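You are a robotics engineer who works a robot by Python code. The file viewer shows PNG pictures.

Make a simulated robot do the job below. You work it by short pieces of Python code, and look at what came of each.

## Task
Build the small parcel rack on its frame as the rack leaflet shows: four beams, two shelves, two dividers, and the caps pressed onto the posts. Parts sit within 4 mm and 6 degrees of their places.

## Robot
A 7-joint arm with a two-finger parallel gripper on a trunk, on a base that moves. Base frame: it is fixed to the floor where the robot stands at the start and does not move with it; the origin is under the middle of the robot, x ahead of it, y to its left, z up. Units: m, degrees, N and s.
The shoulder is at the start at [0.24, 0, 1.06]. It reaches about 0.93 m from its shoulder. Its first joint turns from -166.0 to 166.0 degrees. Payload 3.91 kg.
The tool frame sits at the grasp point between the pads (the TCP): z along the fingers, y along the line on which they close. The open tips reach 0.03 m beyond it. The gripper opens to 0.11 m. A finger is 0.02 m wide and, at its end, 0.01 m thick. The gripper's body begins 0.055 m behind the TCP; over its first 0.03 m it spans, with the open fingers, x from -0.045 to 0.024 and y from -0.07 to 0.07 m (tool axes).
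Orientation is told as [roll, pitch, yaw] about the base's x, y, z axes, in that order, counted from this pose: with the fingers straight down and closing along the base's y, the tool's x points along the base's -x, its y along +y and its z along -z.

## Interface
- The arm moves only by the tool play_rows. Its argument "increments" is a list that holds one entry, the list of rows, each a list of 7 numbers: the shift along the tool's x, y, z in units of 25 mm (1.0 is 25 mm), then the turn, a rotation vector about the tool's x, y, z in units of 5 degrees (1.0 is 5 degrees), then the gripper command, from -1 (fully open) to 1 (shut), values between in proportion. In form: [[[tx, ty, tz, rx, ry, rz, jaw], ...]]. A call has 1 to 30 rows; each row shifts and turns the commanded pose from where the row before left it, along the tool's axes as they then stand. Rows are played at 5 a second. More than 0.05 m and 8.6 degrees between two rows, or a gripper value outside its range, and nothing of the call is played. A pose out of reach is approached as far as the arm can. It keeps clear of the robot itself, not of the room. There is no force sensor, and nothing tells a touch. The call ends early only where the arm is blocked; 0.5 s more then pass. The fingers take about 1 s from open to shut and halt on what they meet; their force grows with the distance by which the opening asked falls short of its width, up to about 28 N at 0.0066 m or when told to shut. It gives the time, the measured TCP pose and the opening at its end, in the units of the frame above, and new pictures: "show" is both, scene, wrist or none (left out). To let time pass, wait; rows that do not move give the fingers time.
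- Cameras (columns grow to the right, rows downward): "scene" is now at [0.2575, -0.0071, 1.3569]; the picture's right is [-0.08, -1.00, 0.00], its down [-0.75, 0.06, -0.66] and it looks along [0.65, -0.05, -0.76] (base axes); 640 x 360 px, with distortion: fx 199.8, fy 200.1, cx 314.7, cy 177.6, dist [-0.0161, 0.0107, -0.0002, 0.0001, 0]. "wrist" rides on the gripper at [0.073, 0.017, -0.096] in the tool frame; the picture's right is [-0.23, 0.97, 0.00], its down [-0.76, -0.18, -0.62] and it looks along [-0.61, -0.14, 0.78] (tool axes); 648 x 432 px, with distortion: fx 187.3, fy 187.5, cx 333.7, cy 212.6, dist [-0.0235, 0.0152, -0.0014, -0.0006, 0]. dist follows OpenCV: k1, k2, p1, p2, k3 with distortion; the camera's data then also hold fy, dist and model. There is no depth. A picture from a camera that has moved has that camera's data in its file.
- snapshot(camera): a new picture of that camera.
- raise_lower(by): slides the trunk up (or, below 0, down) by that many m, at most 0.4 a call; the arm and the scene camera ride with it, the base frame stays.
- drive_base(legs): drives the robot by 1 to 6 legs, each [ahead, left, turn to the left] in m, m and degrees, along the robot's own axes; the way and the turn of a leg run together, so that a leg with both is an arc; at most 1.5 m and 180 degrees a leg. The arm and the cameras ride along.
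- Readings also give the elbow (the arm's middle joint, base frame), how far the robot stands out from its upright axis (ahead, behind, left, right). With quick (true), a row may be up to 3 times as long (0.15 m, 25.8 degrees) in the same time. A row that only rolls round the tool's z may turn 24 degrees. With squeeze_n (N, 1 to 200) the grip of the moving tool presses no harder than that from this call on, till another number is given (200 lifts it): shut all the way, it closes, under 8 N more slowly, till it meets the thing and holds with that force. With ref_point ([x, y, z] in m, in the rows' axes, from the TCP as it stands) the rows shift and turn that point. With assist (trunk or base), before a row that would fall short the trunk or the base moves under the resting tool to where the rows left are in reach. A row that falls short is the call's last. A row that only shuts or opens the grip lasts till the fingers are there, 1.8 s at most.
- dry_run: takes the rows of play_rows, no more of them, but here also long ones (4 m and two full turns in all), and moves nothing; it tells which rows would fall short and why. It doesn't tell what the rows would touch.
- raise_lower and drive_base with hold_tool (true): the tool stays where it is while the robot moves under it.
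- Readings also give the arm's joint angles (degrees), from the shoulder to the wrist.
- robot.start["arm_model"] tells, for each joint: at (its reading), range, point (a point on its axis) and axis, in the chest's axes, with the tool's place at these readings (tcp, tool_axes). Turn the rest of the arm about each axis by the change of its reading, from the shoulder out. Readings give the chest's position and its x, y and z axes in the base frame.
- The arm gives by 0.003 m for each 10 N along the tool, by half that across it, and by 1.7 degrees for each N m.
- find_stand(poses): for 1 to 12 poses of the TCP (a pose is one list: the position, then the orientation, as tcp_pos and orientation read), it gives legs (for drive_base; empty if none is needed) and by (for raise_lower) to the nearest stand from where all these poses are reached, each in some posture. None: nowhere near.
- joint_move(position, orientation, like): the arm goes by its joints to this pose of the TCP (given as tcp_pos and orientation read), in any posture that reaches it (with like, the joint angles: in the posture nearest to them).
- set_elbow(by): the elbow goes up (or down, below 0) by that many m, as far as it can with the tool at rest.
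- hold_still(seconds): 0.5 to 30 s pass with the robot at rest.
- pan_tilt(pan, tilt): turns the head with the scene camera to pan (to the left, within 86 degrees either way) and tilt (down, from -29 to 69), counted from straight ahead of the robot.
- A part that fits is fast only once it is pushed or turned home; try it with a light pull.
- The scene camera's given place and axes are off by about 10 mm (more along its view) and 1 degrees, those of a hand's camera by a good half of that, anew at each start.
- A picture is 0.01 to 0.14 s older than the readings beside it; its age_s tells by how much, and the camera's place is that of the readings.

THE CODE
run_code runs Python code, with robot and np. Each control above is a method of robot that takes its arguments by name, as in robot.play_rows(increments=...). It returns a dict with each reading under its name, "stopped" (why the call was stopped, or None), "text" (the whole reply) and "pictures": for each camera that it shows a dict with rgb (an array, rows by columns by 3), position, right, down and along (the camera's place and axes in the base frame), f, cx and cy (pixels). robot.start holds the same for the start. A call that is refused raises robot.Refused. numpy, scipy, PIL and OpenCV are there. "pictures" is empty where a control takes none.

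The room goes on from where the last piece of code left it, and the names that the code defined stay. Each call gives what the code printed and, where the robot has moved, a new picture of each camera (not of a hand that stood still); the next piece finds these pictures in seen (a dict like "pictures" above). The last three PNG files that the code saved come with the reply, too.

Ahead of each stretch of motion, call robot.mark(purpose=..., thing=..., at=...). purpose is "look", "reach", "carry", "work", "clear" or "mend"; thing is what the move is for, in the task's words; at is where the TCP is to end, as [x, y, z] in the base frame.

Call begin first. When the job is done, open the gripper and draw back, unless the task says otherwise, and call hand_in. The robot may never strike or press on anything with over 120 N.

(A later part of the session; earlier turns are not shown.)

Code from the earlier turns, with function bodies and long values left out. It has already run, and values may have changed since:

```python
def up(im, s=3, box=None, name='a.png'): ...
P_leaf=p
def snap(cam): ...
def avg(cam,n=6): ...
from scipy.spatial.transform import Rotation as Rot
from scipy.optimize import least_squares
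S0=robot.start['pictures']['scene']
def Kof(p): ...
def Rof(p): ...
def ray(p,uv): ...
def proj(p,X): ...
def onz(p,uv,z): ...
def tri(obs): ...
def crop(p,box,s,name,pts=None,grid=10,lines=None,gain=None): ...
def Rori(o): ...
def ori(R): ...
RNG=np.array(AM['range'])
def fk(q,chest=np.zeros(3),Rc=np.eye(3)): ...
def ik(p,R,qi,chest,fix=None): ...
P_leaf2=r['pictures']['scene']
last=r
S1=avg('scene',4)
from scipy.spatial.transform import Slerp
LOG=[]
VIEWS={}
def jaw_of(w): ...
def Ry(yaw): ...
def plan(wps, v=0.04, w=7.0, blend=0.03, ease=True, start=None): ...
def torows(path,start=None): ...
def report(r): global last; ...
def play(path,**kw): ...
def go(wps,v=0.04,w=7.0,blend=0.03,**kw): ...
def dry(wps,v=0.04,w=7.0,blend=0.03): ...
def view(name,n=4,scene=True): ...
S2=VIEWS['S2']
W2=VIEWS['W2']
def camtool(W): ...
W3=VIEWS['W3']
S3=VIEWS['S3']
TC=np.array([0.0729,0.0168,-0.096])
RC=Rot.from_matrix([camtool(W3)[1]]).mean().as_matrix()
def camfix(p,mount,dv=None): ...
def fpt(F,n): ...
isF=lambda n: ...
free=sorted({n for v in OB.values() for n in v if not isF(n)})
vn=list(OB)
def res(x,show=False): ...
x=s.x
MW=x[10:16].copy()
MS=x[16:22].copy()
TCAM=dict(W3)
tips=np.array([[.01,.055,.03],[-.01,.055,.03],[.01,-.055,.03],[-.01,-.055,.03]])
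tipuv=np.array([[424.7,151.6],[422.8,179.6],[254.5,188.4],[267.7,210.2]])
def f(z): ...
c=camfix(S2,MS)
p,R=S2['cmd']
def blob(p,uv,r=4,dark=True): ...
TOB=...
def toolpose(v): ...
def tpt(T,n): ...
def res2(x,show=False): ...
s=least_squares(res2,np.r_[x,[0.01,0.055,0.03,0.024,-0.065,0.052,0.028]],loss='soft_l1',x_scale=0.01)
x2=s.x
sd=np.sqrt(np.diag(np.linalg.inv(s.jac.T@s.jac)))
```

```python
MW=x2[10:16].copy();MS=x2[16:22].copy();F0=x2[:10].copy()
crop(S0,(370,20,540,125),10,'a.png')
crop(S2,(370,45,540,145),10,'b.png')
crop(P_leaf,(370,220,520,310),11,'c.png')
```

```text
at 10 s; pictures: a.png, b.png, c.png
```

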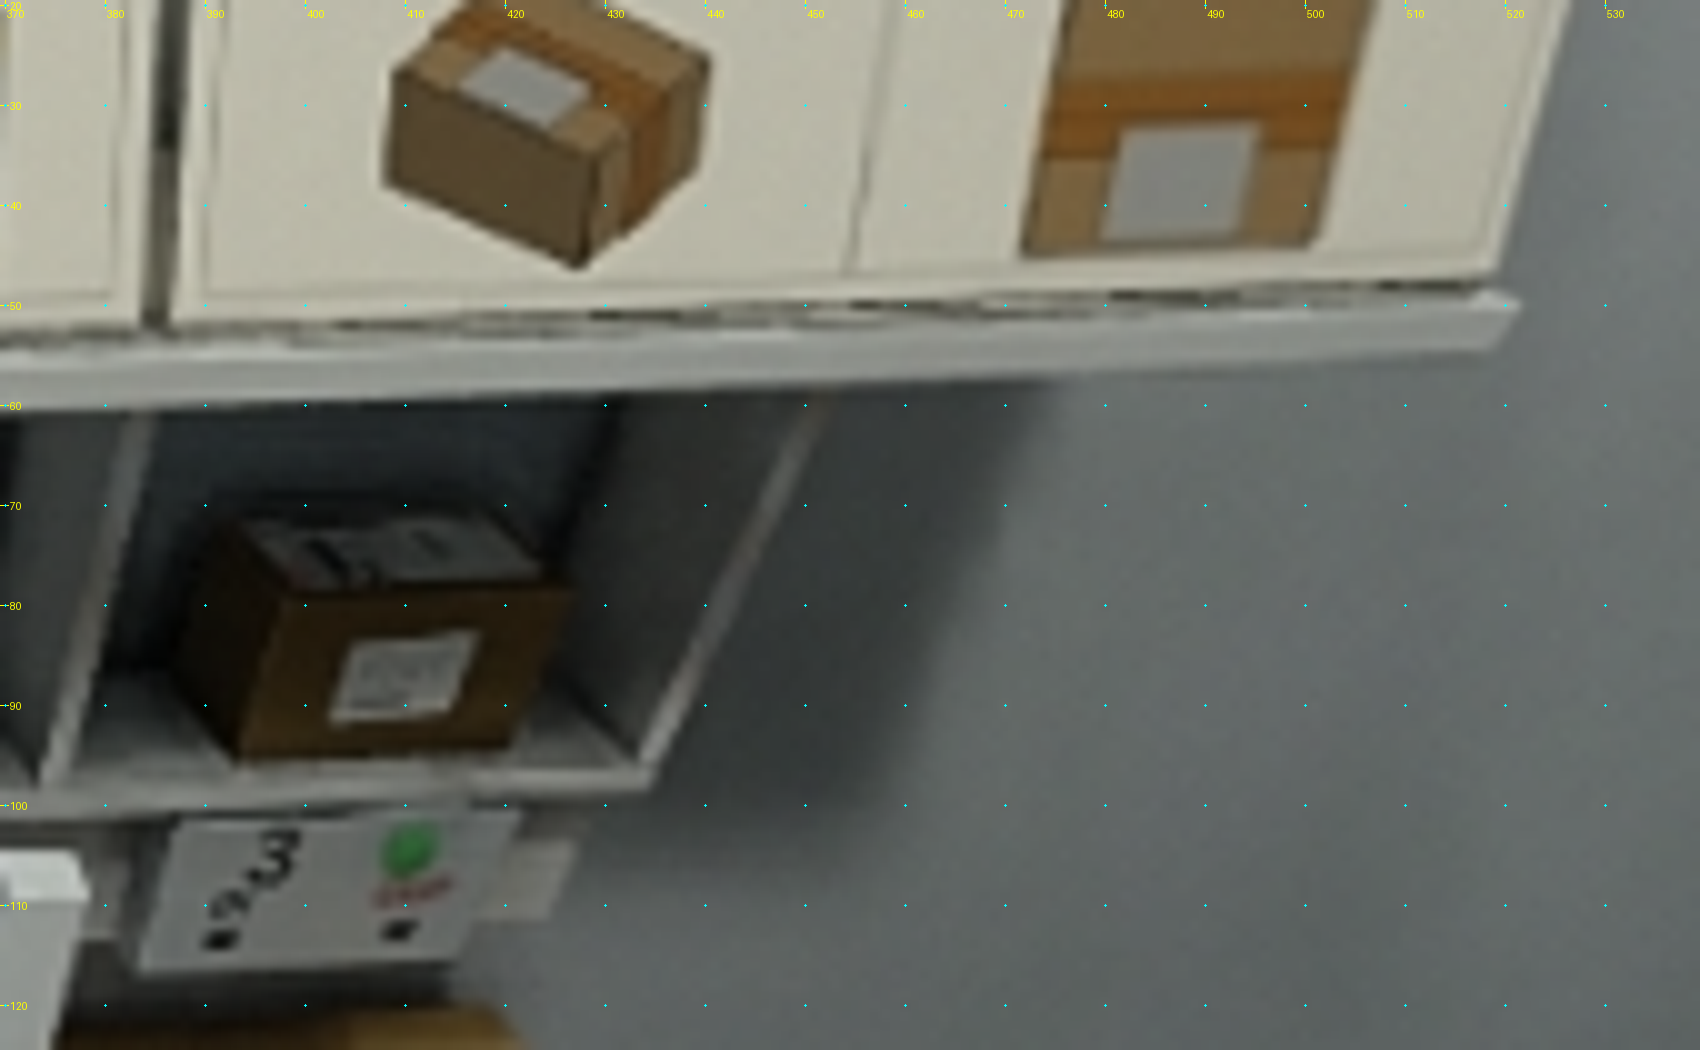

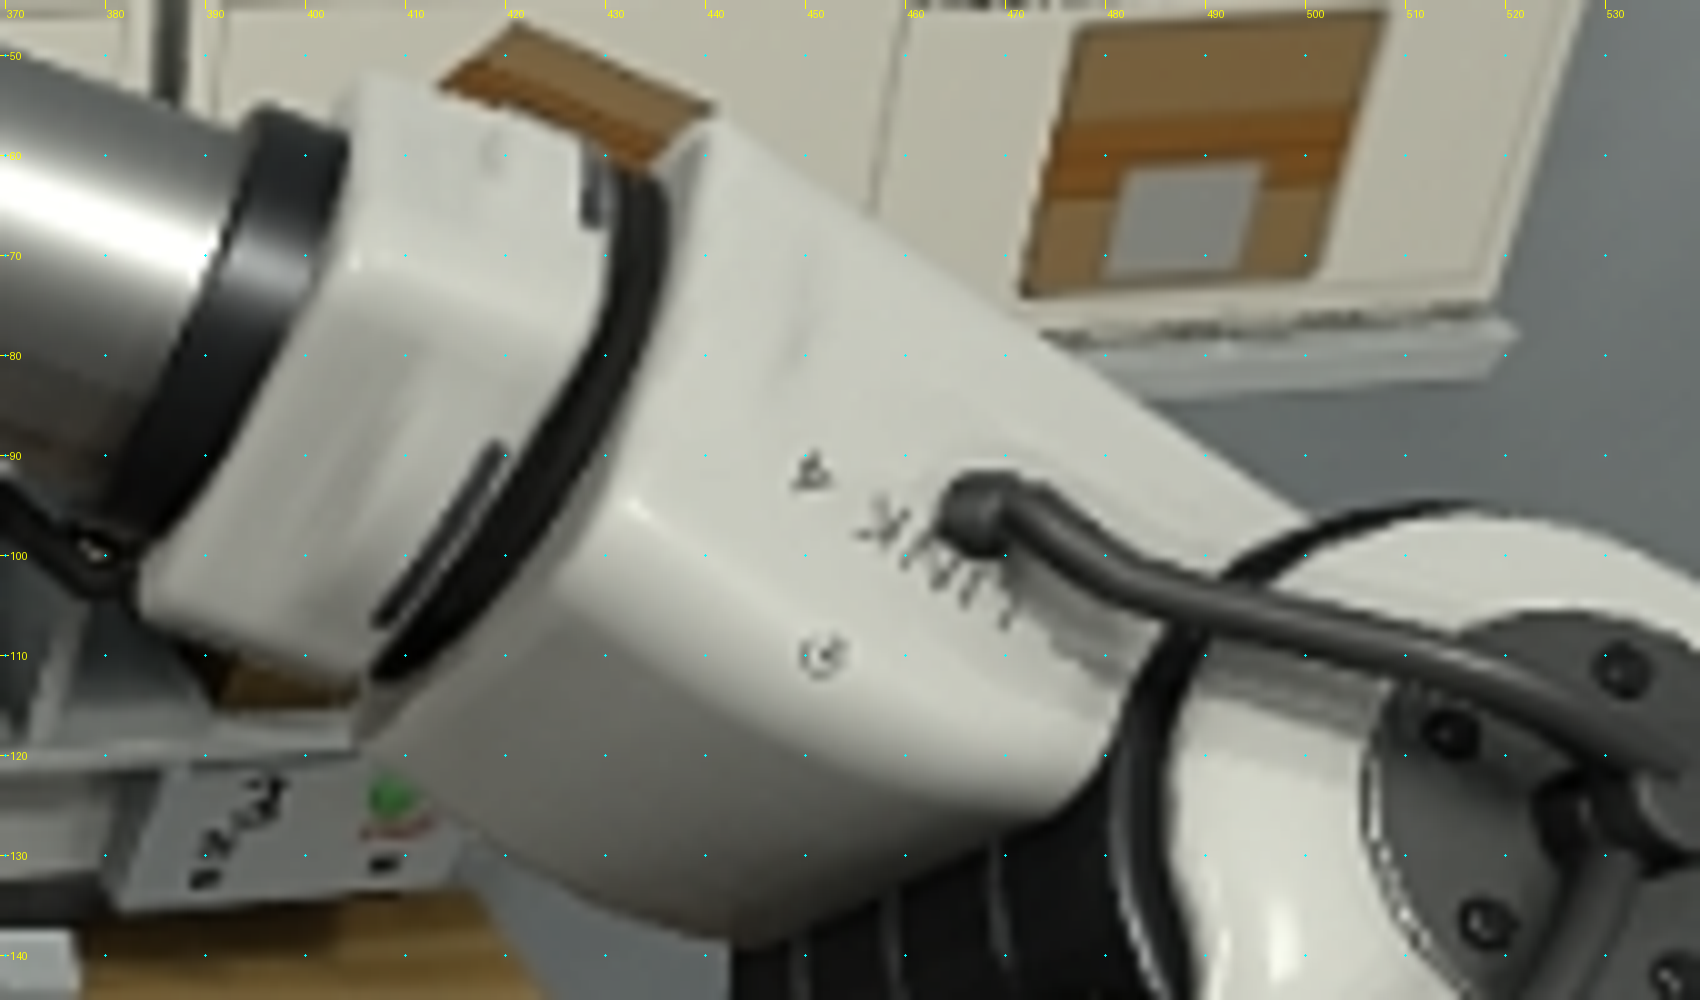

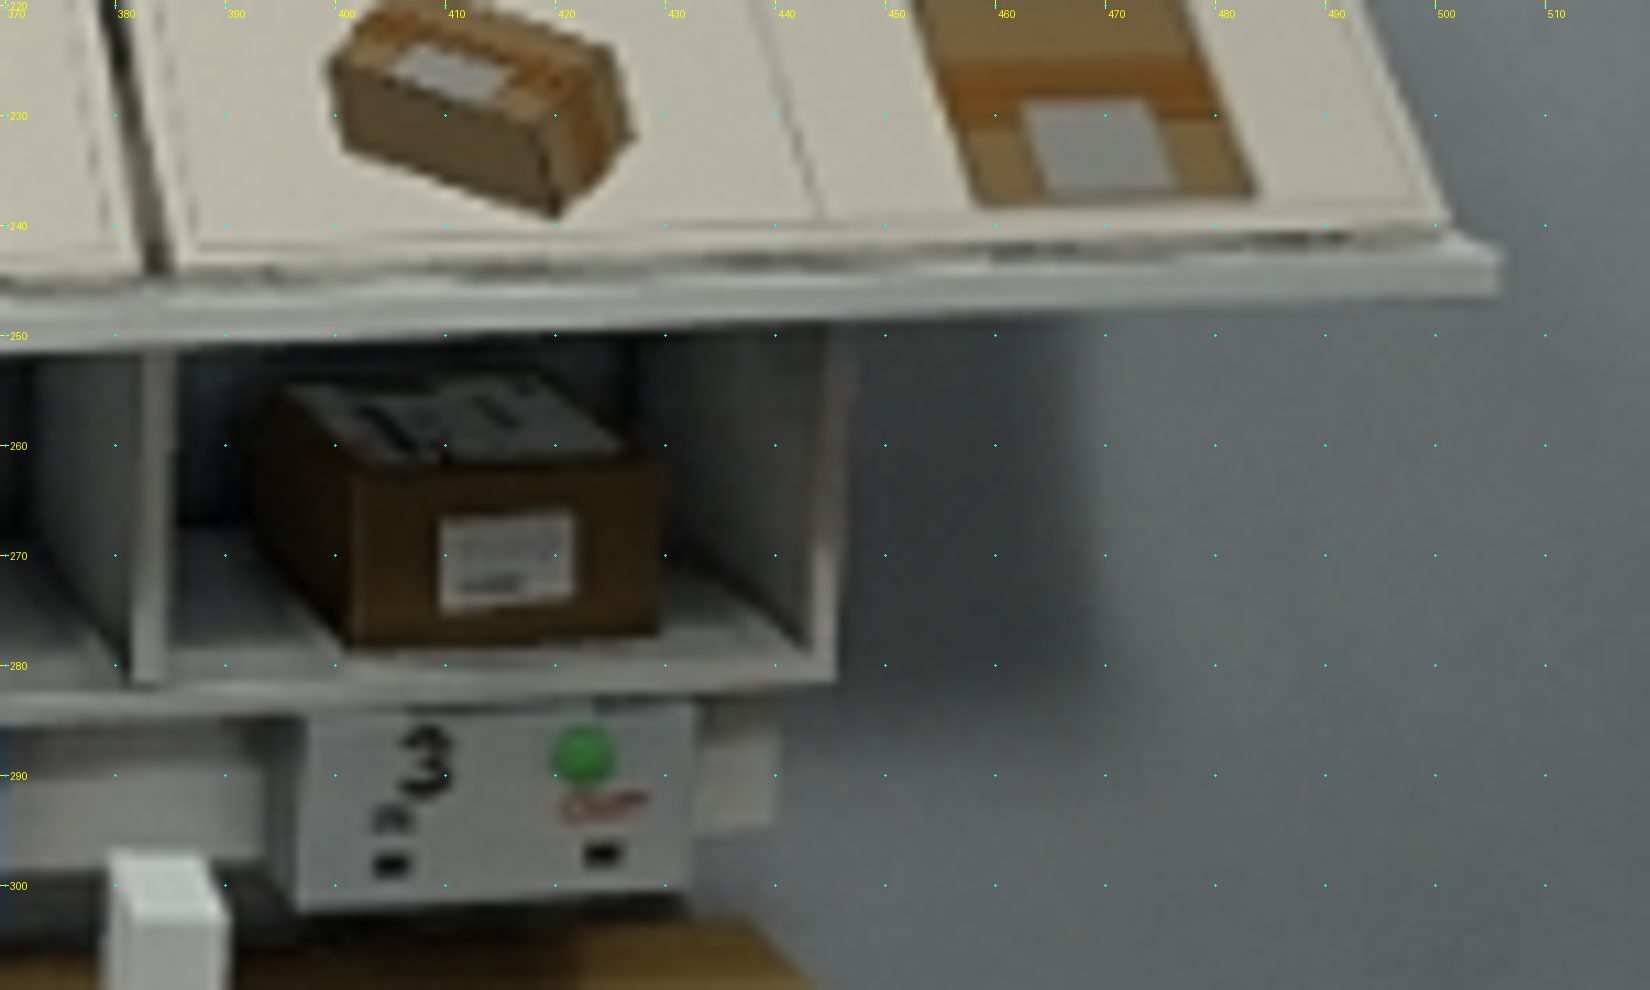

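```python
cS0,cS1,cS2,cS3,cPL,cPL2=[camfix(p,MS) for p in (S0,S1,S2,S3,P_leaf,P_leaf2)]
print('ledge top',tri([(cS0,(521.8,50)),(cS2,(521.7,78)),(cPL,(506,242.7))]))
print('ledge bot',tri([(cS0,(518.3,54.2)),(cS2,(518,82)),(cPL,(505.7,246.3))]))
print('pic',tri([(cS0,(471.3,45.3)),(cS2,(471.3,74.3)),(cPL,(458.3,238.6))]))
print('pigeon',tri([(cS0,(434.3,98.3)),(cS1,(433.3,116.7)),(cPL,(445.5,281.5))]))
print('btn3',tri([(cS0,(410.4,104.4)),(cS2,(408.6,124)),(cPL,(422.6,288.2))]))
crop(S2,(40,70,200,160),10,'a.png')
crop(P_leaf,(90,235,250,315),10,'b.png')
crop(P_leaf2,(60,230,250,345),9,'c.png')
```

```text
ledge top (array([ 0.8978, -0.7154,  1.1571]), [array([0.3, 0.2]), array([-0.1,  0.3]), array([-0.4, -0.4])])
ledge bot (array([ 0.8942, -0.7103,  1.1467]), [array([0.3, 0.3]), array([0. , 0.4]), array([-0.7, -0.6])])
pic (array([ 0.9111, -0.553 ,  1.1705]), [array([0. , 0.2]), array([0.1, 0.3]), array([-0.3, -0.4])])
pigeon (array([ 1.0143, -0.5968,  0.947 ]), [array([0.3, 0.2]), array([-0.2,  0.4]), array([-0.4, -0.7])])
btn3 (array([ 0.9931, -0.4859,  0.9357]), [array([0. , 0.2]), array([0.4, 0.1]), array([-0.5, -0.3])])
at 10 s; pictures: a.png, b.png, c.png
```

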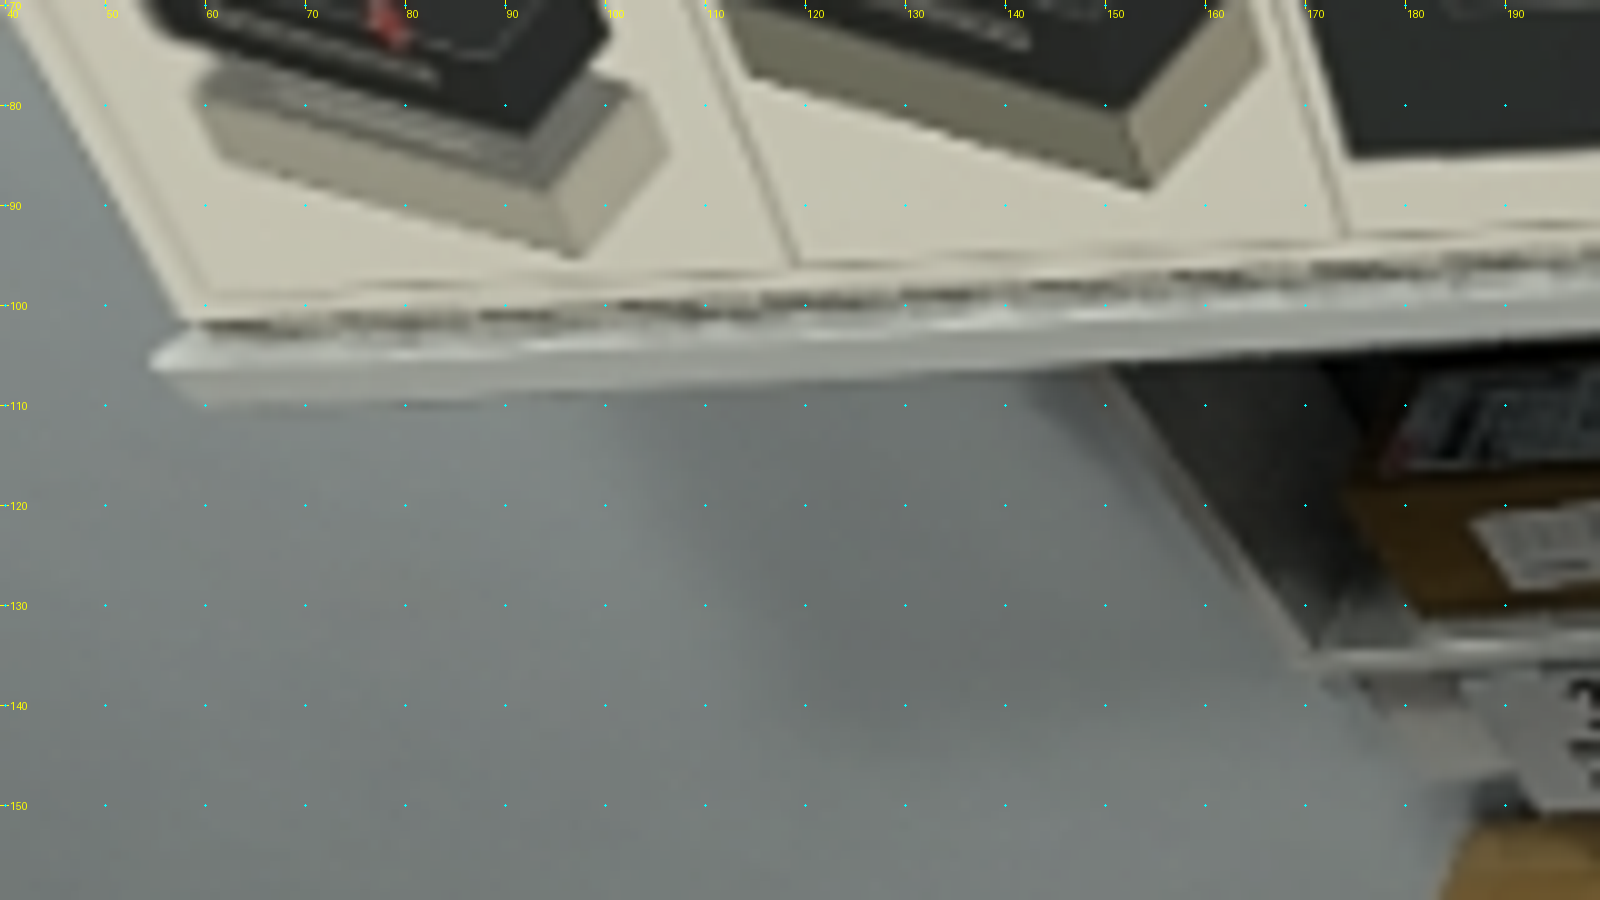

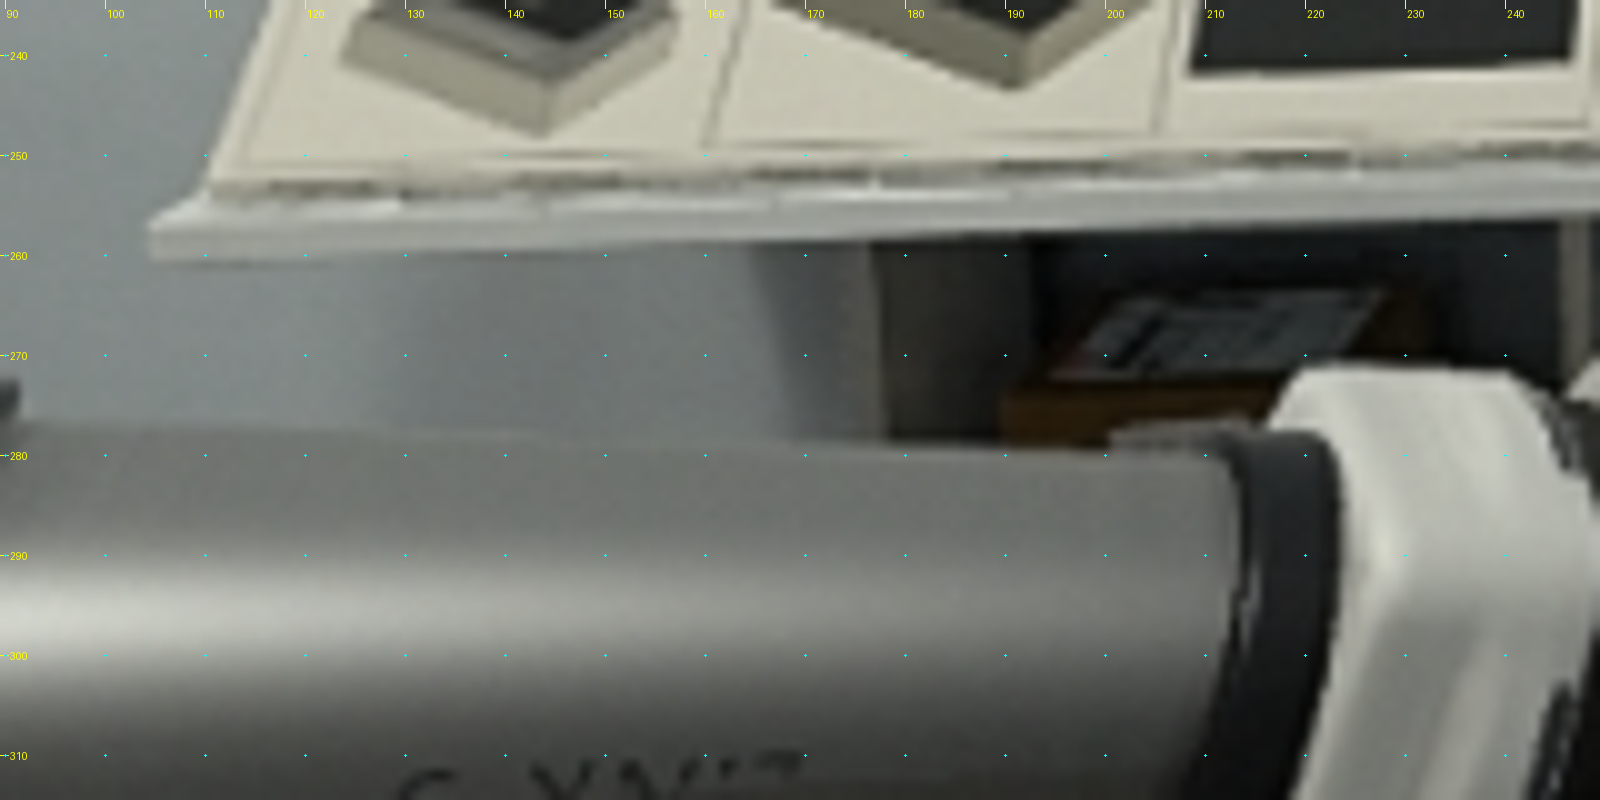

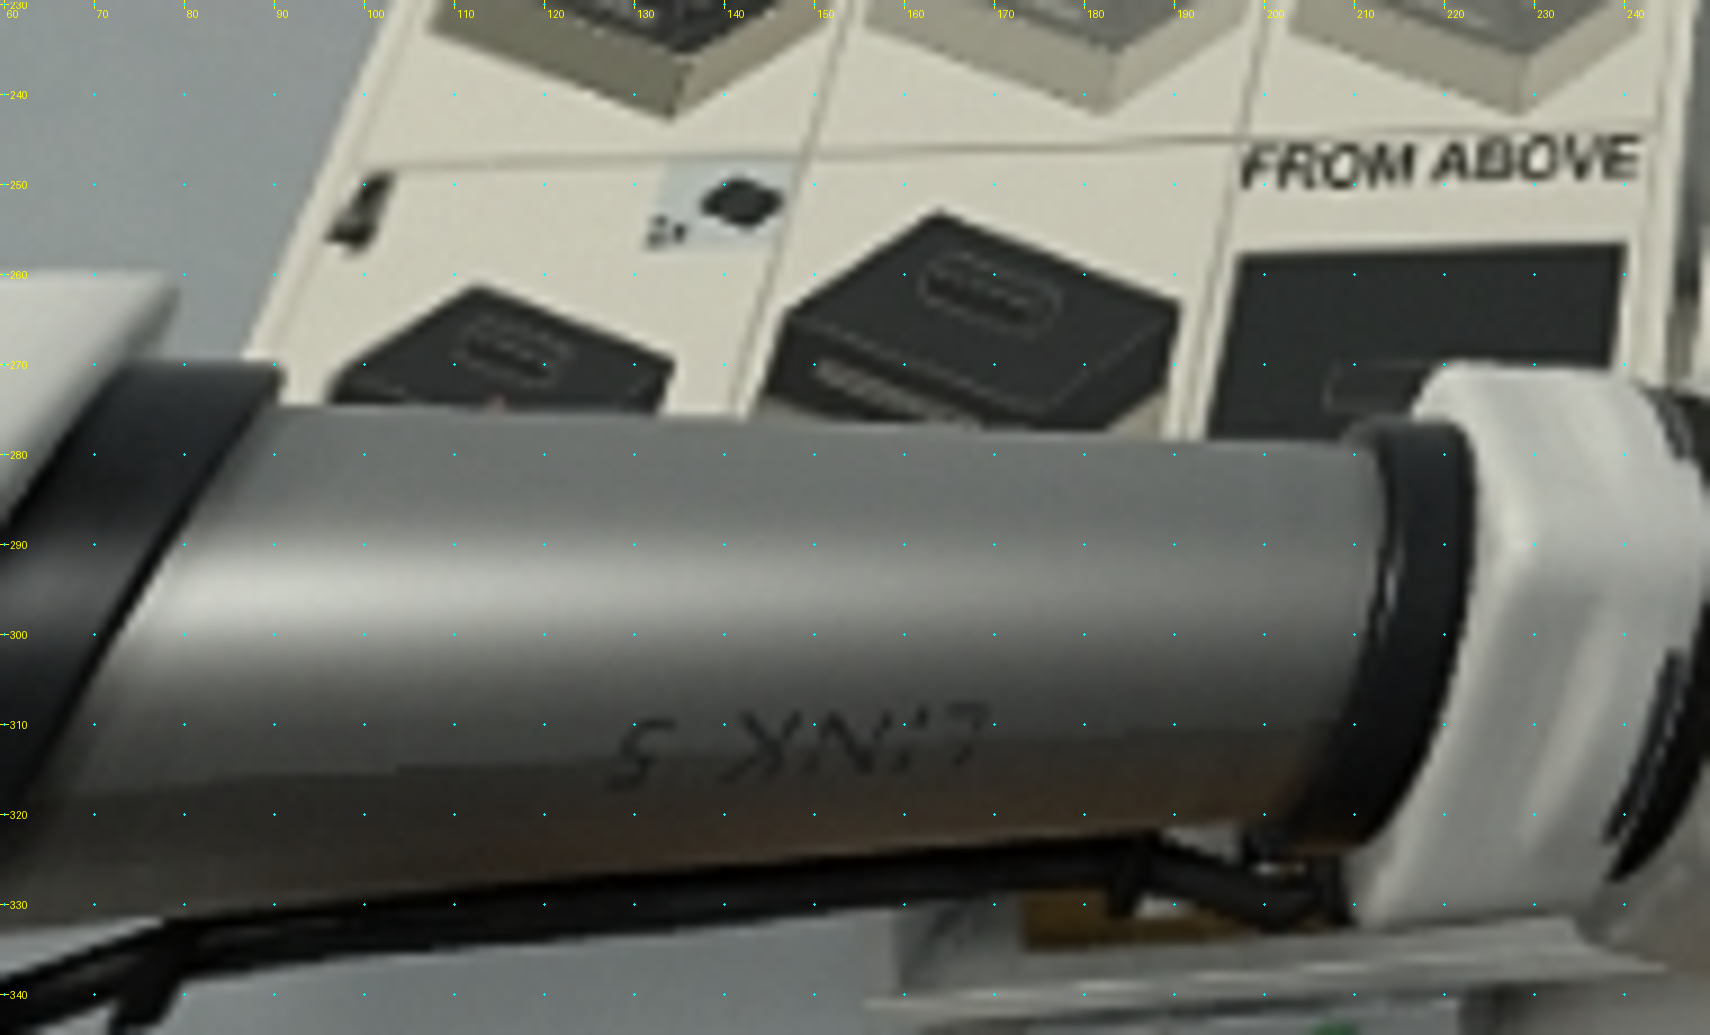

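```python
CH=np.array([0.2446,-0.0003,1.1475])
def jac(q,ch):
    p,R,pts,axs=fk(q,ch); return p,R,np.vstack([np.cross(axs,p-pts).T,axs.T])
def follow(path,q,ch=None,start=None):
    ch=CH if ch is None else ch
    q=np.array(q,float); out=[]; p0,Rp,_,_=fk(q,ch)
    for p,R,j in path:
        sl=Slerp([0,1],Rot.from_matrix([Rp,R]))
        for a in (0.25,0.5,0.75,1,1):
            pc,Rc,J=jac(q,ch); e=np.r_[p0+(p-p0)*a-pc,Rot.from_matrix(sl(a).as_matrix()@Rc.T).as_rotvec()]
            q=q+np.degrees(J.T@np.linalg.solve(J@J.T+1e-6*np.eye(6),e))
        out.append(q.copy()); p0,Rp=p,R
    return out
st={'p':np.array([0.5348,0.2642,1.2198]),'R':Rori([0,0,-0.1]),'jaw':-1.0}
qq=follow(plan([([0.70,0.03,1.15],Ry(-7))],start=st),[8.8,105.9,-52.1,118.7,-55.4,112.8,-57.4]); print(np.round(qq[-1],1),LOG[0]['r']['joint angles'])
st={'p':LOG[0]['p'],'R':LOG[0]['R'],'jaw':-1.0}
qq=follow(plan([([0.73,-0.085,1.13],Ry(-45))],start=st),LOG[0]['r']['joint angles']); print(np.round(qq[-1],1),LOG[1]['r']['joint angles'])
FR_={'c':np.array([0.7312,-0.0829]),'yaw':np.radians(-7.07)}
def Rz(a): return Rot.from_euler('z',a).as_matrix()
def fw(l): return np.array([*FR_['c'],0])+np.array(l,float)@Rz(FR_['yaw']).T
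def wf(X): return (np.array(X,float)-np.array([*FR_['c'],0]))@Rz(FR_['yaw'])
BOX={}
def fbox(n,lo,hi): lo=np.array(lo);hi=np.array(hi); BOX[n]=(fw((lo+hi)/2),np.abs(hi-lo)/2,Rz(FR_['yaw']))
def wbox(n,lo,hi): lo=np.array(lo);hi=np.array(hi); BOX[n]=((lo+hi)/2,np.abs(hi-lo)/2,np.eye(3))
def frameboxes():
    for sx,a in((-1,'F'),(1,'B')):
        for sy,b in((1,'L'),(-1,'R')):
            fbox('post'+a+b,[sx*.058,sy*.138,.79],[sx*.082,sy*.162,1.056])
            fbox('upbr'+a+b,[sx*.058,sy*.116,.965],[sx*.082,sy*.138,.995])
            fbox('lobr'+a+b,[sx*.058,sy*.116,.835],[sx*.082,sy*.138,.865])
    for sy,b in((1,'L'),(-1,'R')): fbox('brace'+b,[-.06,sy*.144,.8],[.06,sy*.156,.97])
    fbox('base',[-.092,-.172,.78],[.092,.172,.794])
frameboxes()
wbox('ledge',[0.893,-0.72,1.138],[1.2,0.62,1.165]); wbox('pigeon',[1.008,-0.6,0.94],[1.2,0.5,1.14]); wbox('ctrl',[0.985,-0.55,0.865],[1.2,0.45,0.95])
BOX['leaf']=(np.array([0.905+0.2*np.sin(.7),0,1.16+0.2*np.cos(.7)]),np.array([0.005,0.72,0.2]),Rot.from_euler('y',0.7).as_matrix())
def boxd(X,B):
    d=np.abs((X-B[0])@B[2])-B[1]; return np.linalg.norm(np.maximum(d,0),axis=1)+np.minimum(d.max(1),0)
def gridbox(lo,hi,h=0.008):
    g=[np.linspace(a,b,max(2,int(np.ceil((b-a)/h))+1)) for a,b in zip(lo,hi)]; G=np.stack(np.meshgrid(*g,indexing='ij'),-1).reshape(-1,3)
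    return G[((G==np.array(lo))|(G==np.array(hi))).any(1)]
HB=gridbox([-.045,-.072,-.115],[.026,.072,-.055]); HC=gridbox([.03,-.005,-.135],[.095,.04,-.075])
def clear(path,q=None,held=None,ch=None,show=0.03,ign=()):
    ch=CH if ch is None else ch
    qs=follow(path,last['joint angles'] if q is None else q,ch); best={}
    for k,((p,R,j),q) in enumerate(zip(path,qs)):
        pts=fk(q,ch)[2]; w=0.11*(1-j)/2; t=np.linspace(0,1,15)[:,None]
        fg=np.vstack([gridbox([-.01,w/2,-.0],[.01,w/2+.011,.03]),gridbox([-.012,w/2,-.06],[.012,w/2+.018,-.0])]); fg=np.vstack([fg,fg*[1,-1,1]])
        parts={'upper':(pts[1]+t*(pts[3]-pts[1]),.055),'elbow':(pts[3:4],.07),'fore':(pts[3]+t*(pts[5]-pts[3]),.05),'wrist':(pts[5]+t*R[:,2]*.09,.045),'body':(p+HB@R.T,0),'cam':(p+HC@R.T,0),'fing':(p+fg@R.T,0)}
        if held is not None: parts['held']=(p+held@R.T,0)
        for a,(X,rad) in parts.items():
            for b,B in BOX.items():
                if b in ign: continue
                d=boxd(X,B).min()-rad
                if d<best.get((a,b),(9,))[0]: best[(a,b)]=(d,k)
    qs=np.array(qs); mg=np.minimum(qs-RNG[:,0],RNG[:,1]-qs).min(0)
    print(len(path),'rows; q end',np.round(qs[-1]),'elbow',fk(qs[-1],ch)[2][3],'limit margins',np.round(mg))
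    print('   ',[(a,b,round(d*1000),k) for (a,b),(d,k) in sorted(best.items(),key=lambda t:t[1][0]) if d<show])
    return qs[-1]
P=plan([([0.79,-0.095,1.0],Ry(-92)),([0.80,-0.089,0.90],Ry(-92),jaw_of(0.05)),([0.879,-0.089,0.86],None),([0.879,-0.089,0.817],None)])
clear(P,show=0.05)
```

```text
[ 43.1  80.5 -47.4 121.6 -73.9 131.  -92.1] [60.6, 106.7, -64.4, 121.5, -61.6, 101.8, -105.7]
[ 74.8 106.4 -69.9 116.9 -66.   99.6 -87.9] [74.4, 105.8, -69.6, 116.6, -66.3, 100.1, -87.7]
14 rows; q end [  54.   87. -106.   91.  -93.   75.  -51.] elbow [ 0.5824 -0.2714  1.12  ] limit margins [90. 18. 41. 30. 71. 16. 88.]
    [('fore', 'postFR', -12, 13), ('fore', 'postBR', 14, 13), ('cam', 'upbrBL', 16, 10), ('elbow', 'postFR', 18, 13), ('fing', 'base', 19, 13), ('fore', 'ledge', 23, 11), ('wrist', 'ledge', 28, 11), ('fore', 'upbrBR', 30, 13), ('body', 'ctrl', 33, 12), ('upper', 'postFR', 33, 13), ('cam', 'postBL', 38, 10), ('body', 'ledge', 38, 6), ('fore', 'upbrFR', 45, 13), ('fore', 'leaf', 46, 11), ('cam', 'braceL', 50, 9)]
at 10 s; pictures: none, as the robot has not moved
```

```python
def scan(p,R,j2s=(90,98,106,114,122),jaw=0.1,ch=None):
    ch=CH if ch is None else ch
    for j2 in j2s:
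        q,e=ik(np.array(p),R,np.array(last['joint angles']),ch,(1,j2))
        if e<1 and abs(q[1]-j2)<1: clear([(np.array(p),R,jaw)],q,show=0.045,ch=ch)
print('C');scan([0.879,-0.089,0.817],Ry(-92))
print('C up');scan([0.879,-0.089,0.85],Ry(-92))
print('D');scan([0.949,-0.09,0.817],Ry(-80))
print('front low');scan(fw([-0.07,0,0.875]),Ry(-97))
```

```text
C
1 rows; q end [  53.   90. -109.   91.  -90.   72.  -51.] elbow [ 0.5867 -0.2688  1.1363] limit margins [111.  34.  38.  56.  74.  43. 121.]
    [('fore', 'postFR', 0, 0), ('fore', 'postBR', 15, 0), ('fing', 'base', 19, 0), ('elbow', 'postFR', 28, 0), ('body', 'ctrl', 33, 0), ('fore', 'upbrBR', 35, 0), ('upper', 'postFR', 43, 0)]
1 rows; q end [  50.   98. -117.   91.  -81.   63.  -51.] elbow [ 0.5997 -0.2544  1.1816] limit margins [114.  26.  30.  56.  83.  52. 121.]
    [('fing', 'base', 19, 0), ('fore', 'postBR', 26, 0), ('fore', 'postFR', 33, 0), ('body', 'ctrl', 33, 0)]
1 rows; q end [  45.  106. -128.   91.  -71.   54.  -54.] elbow [ 0.6145 -0.2279  1.226 ] limit margins [119.  18.  19.  56.  93.  61. 118.]
    [('fing', 'base', 19, 0), ('body', 'ctrl', 33, 0)]
1 rows; q end [  36.  114. -142.   91.  -55.   44.  -61.] elbow [ 0.6319 -0.1837  1.2686] limit margins [128.  10.   5.  56. 109.  71. 111.]
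    [('fing', 'base', 19, 0), ('body', 'ctrl', 33, 0), ('fore', 'ledge', 42, 0)]
C up
1 rows; q end [  55.   90. -104.   92.  -91.   77.  -50.] elbow [ 0.5802 -0.2746  1.1393] limit margins [109.  34.  43.  55.  73.  38. 122.]
    [('fore', 'postFR', 10, 0), ('fore', 'postBR', 21, 0), ('fing', 'base', 32, 0), ('body', 'ctrl', 33, 0), ('fore', 'ledge', 34, 0), ('elbow', 'postFR', 35, 0), ('wrist', 'ledge', 39, 0)]
1 rows; q end [  52.   98. -112.   92.  -82.   68.  -51.] elbow [ 0.5899 -0.2635  1.1847] limit margins [112.  26.  35.  55.  82.  47. 121.]
    [('fore', 'ledge', 31, 0), ('fing', 'base', 32, 0), ('body', 'ctrl', 33, 0), ('fore', 'postBR', 35, 0), ('wrist', 'ledge', 39, 0), ('fore', 'postFR', 41, 0)]
1 rows; q end [  48.  106. -121.   92.  -73.   59.  -53.] elbow [ 0.6012 -0.2417  1.2292] limit margins [116.  18.  26.  55.  91.  56. 119.]
    [('fore', 'ledge', 28, 0), ('fing', 'base', 32, 0), ('body', 'ctrl', 33, 0), ('wrist', 'ledge', 39, 0)]
1 rows; q end [  42.  114. -133.   92.  -60.   50.  -58.] elbow [ 0.6144 -0.2065  1.2719] limit margins [122.  10.  14.  55. 104.  65. 114.]
    [('fore', 'ledge', 23, 0), ('fing', 'base', 32, 0), ('body', 'ctrl', 33, 0), ('wrist', 'ledge', 39, 0)]
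D
1 rows; q end [  43.   90. -110.   72.  -84.   71.  -72.] elbow [ 0.6313 -0.2205  1.1355] limit margins [121.  34.  37.  70.  80.  44. 100.]
    [('body', 'ctrl', -40, 0), ('wrist', 'ctrl', -9, 0), ('fing', 'ctrl', -8, 0), ('cam', 'ctrl', 2, 0), ('body', 'pigeon', 8, 0), ('fore', 'pigeon', 9, 0), ('elbow', 'postFR', 9, 0), ('wrist', 'pigeon', 14, 0), ('fore', 'postFR', 17, 0), ('fore', 'postBR', 20, 0), ('upper', 'postFR', 24, 0), ('cam', 'pigeon', 25, 0), ('fore', 'ctrl', 30, 0), ('fore', 'ledge', 41, 0)]
1 rows; q end [  39.   98. -123.   72.  -70.   62.  -74.] elbow [ 0.643  -0.2023  1.1788] limit margins [125.  26.  24.  70.  94.  53.  98.]
    [('body', 'ctrl', -40, 0), ('wrist', 'ctrl', -9, 0), ('fing', 'ctrl', -8, 0), ('cam', 'ctrl', 2, 0), ('body', 'pigeon', 8, 0), ('fore', 'pigeon', 9, 0), ('wrist', 'pigeon', 14, 0), ('cam', 'pigeon', 25, 0), ('fore', 'ledge', 28, 0), ('fore', 'ctrl', 30, 0), ('fore', 'postBR', 42, 0)]
1 rows; q end [  32.  106. -139.   72.  -53.   53.  -80.] elbow [ 0.6571 -0.1668  1.2213] limit margins [132.  18.   8.  70. 111.  62.  92.]
    [('body', 'ctrl', -40, 0), ('wrist', 'ctrl', -9, 0), ('fing', 'ctrl', -8, 0), ('cam', 'ctrl', 2, 0), ('body', 'pigeon', 8, 0), ('fore', 'pigeon', 9, 0), ('wrist', 'pigeon', 14, 0), ('fore', 'ledge', 15, 0), ('cam', 'pigeon', 25, 0), ('fore', 'ctrl', 30, 0), ('fore', 'leaf', 39, 0)]
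front low
1 rows; q end [  81.   90. -103.  136.  -99.   81.  -27.] elbow [ 0.4356 -0.3502  1.1398] limit margins [ 83.  34.  44.  11.  65.  34. 145.]
    [('cam', 'upbrFL', 21, 0), ('fore', 'postFR', 28, 0), ('cam', 'postFL', 43, 0)]
1 rows; q end [  79.   98. -106.  136.  -96.   73.  -26.] elbow [ 0.4472 -0.3448  1.1879] limit margins [ 85.  26.  41.  11.  68.  42. 146.]
    [('cam', 'upbrFL', 21, 0), ('fore', 'postFR', 36, 0), ('cam', 'postFL', 43, 0)]
1 rows; q end [  76.  106. -110.  136.  -93.   65.  -25.] elbow [ 0.4603 -0.3316  1.2351] limit margins [ 88.  18.  37.  11.  71.  50. 147.]
    [('cam', 'upbrFL', 21, 0), ('cam', 'postFL', 43, 0)]
1 rows; q end [  73.  114. -115.  136.  -90.   56.  -25.] elbow [ 0.4749 -0.3104  1.2805] limit margins [ 91.  10.  32.  11.  74.  59. 147.]
    [('cam', 'upbrFL', 21, 0), ('cam', 'postFL', 43, 0)]
1 rows; q end [  68.  122. -120.  136.  -86.   47.  -25.] elbow [ 0.4909 -0.2806  1.3231] limit margins [ 96.   2.  27.  11.  78.  68. 147.]
    [('cam', 'upbrFL', 21, 0), ('cam', 'postFL', 43, 0)]
at 10 s; pictures: none, as the robot has not moved
```

```python
robot.mark(purpose="reach", thing="lower rear beam", at=[0.77,-0.09,1.0])
P=plan([([0.77,-0.09,1.0],Ry(-92))]); clear(P,show=0.04)
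play(P)
W=view('4'); up(W['rgb'],3,None,'a.png'); print(camtool(W))
```

```text
8 rows; q end [ 71. 103. -89. 117. -78.  85. -43.] elbow [ 0.4923 -0.3208  1.2265] limit margins [90. 18. 58. 29. 86. 16. 88.]
    []
t 12.5 tcp [0.7713, -0.0908, 0.9982] [-0.2, 0.1, -91.9] grip 0.1099 err mm [ 1.3 -0.8 -1.8] deg [0.11 0.2  0.1 ] stopped None
   q [70.8, 103.3, -89.3, 116.2, -77.6, 84.8, -43.3] elbow [0.4927, -0.3198, 1.2269] chest [0.2449, -0.0006, 1.1452]
(array([ 0.074 ,  0.0163, -0.0969]), array([[-0.2261, -0.7605, -0.6087],
       [ 0.9741, -0.1764, -0.1414],
       [ 0.0001, -0.6249,  0.7807]]))
at 13 s; pictures: scene, wrist, a.png
```

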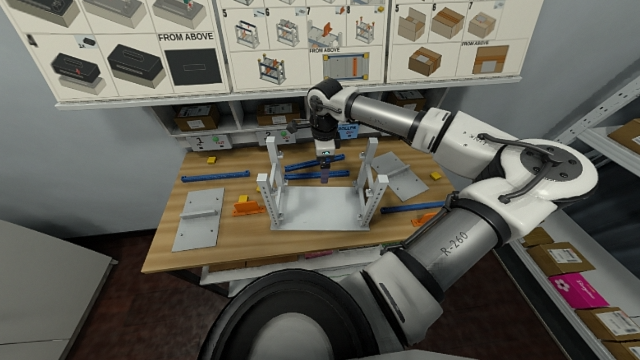

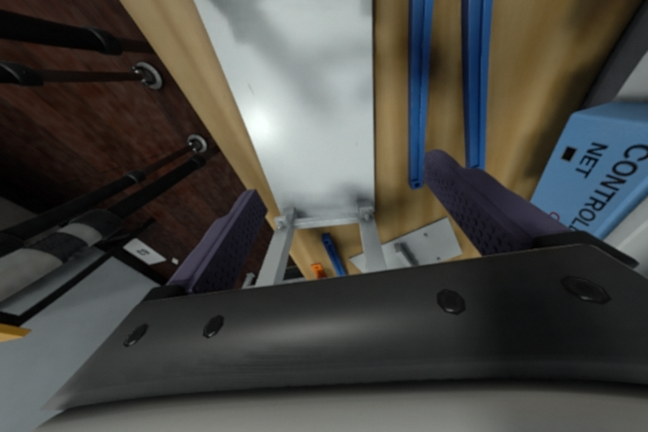

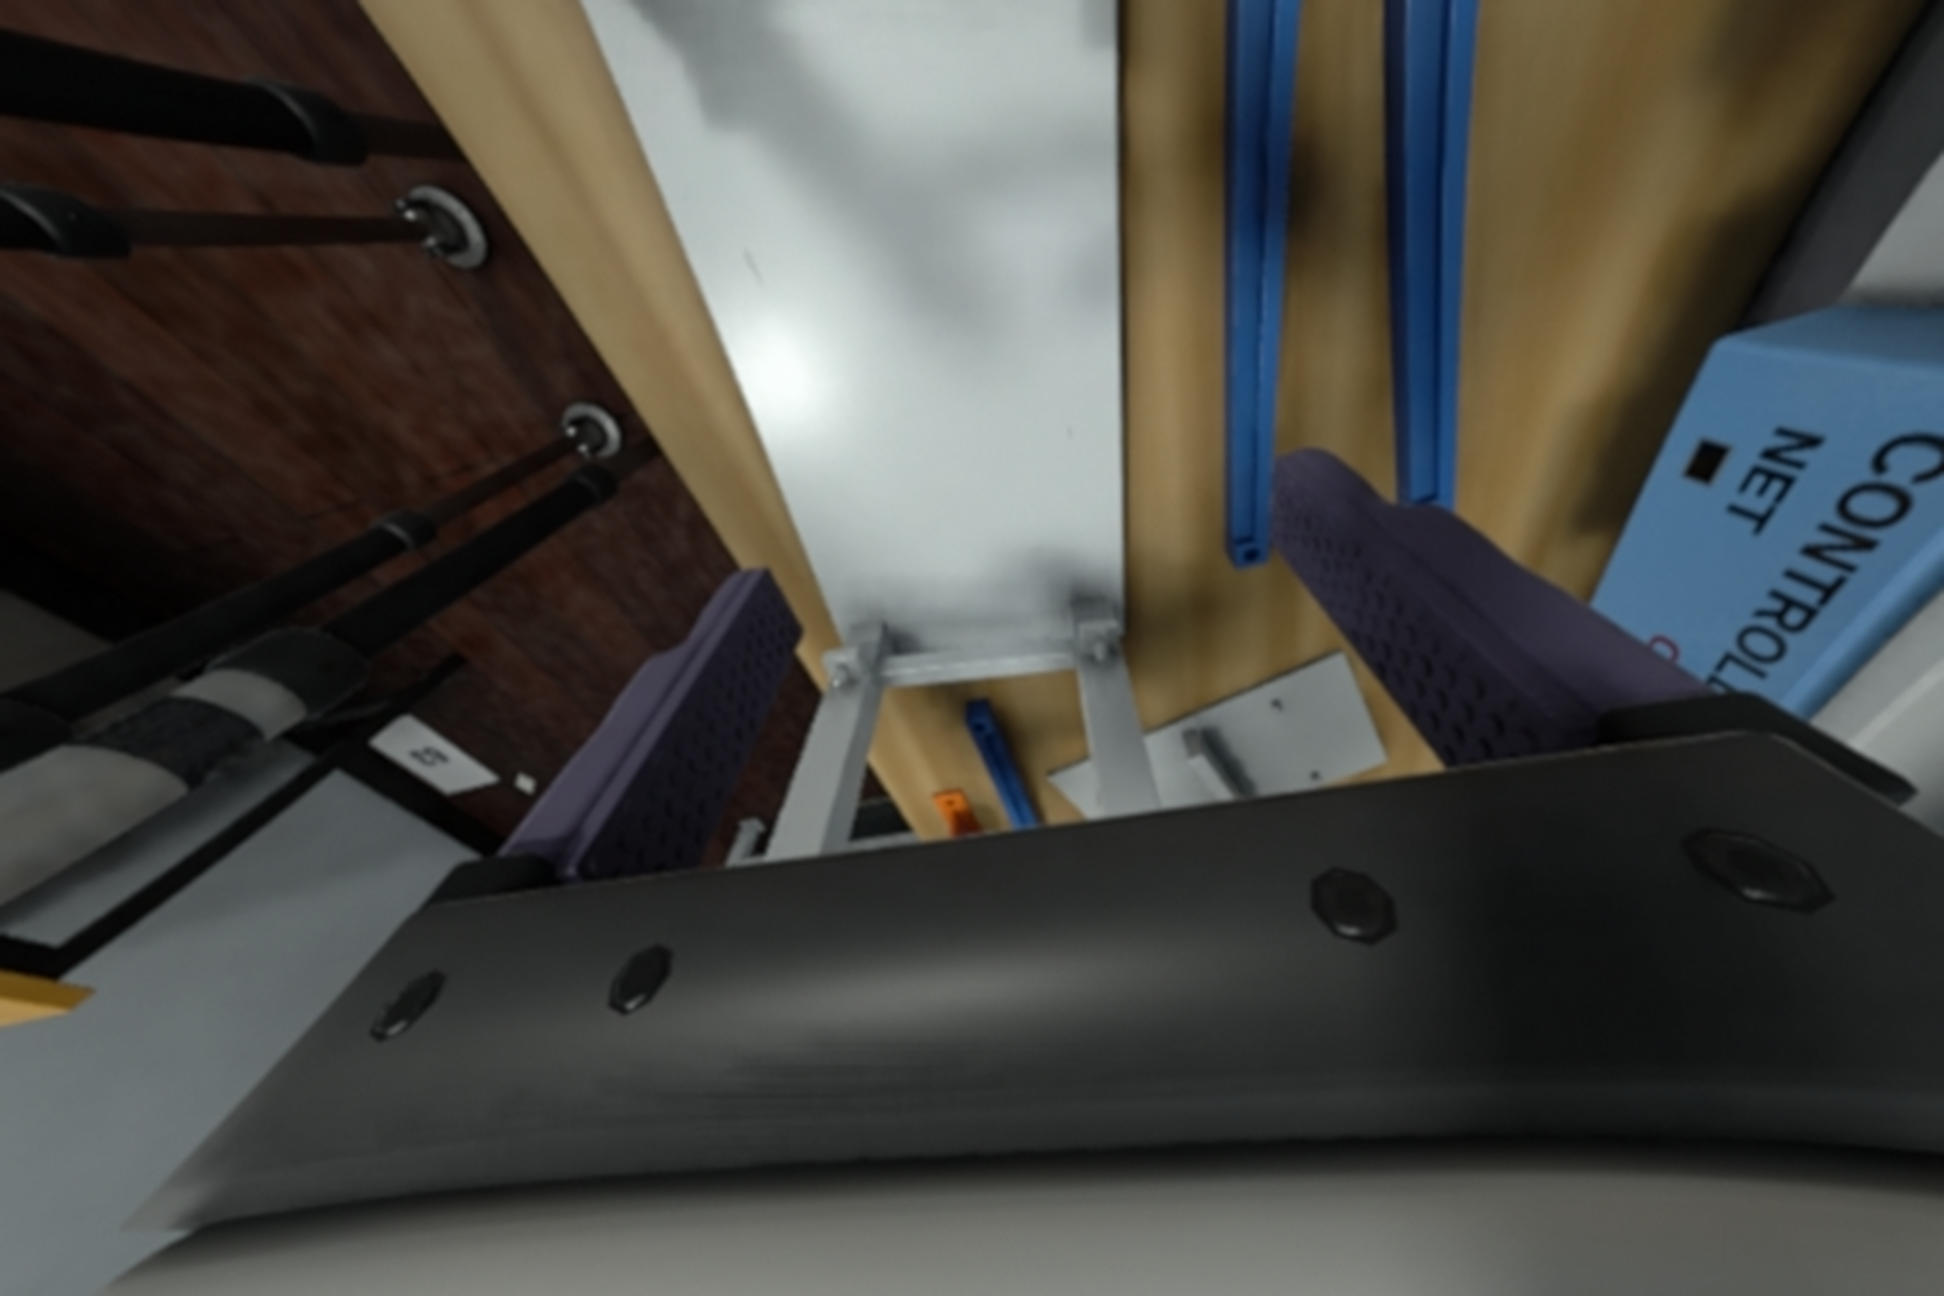

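```python
W4=VIEWS['W4'];S4=VIEWS['S4']
crop(W4,(255,165,435,285),10,'a.png')
crop(W4,(395,0,505,200),7,'b.png',gain=(0,190))
crop(W4,(510,80,648,250),8,'c.png')
```

```text
at 13 s; pictures: a.png, b.png, c.png
```

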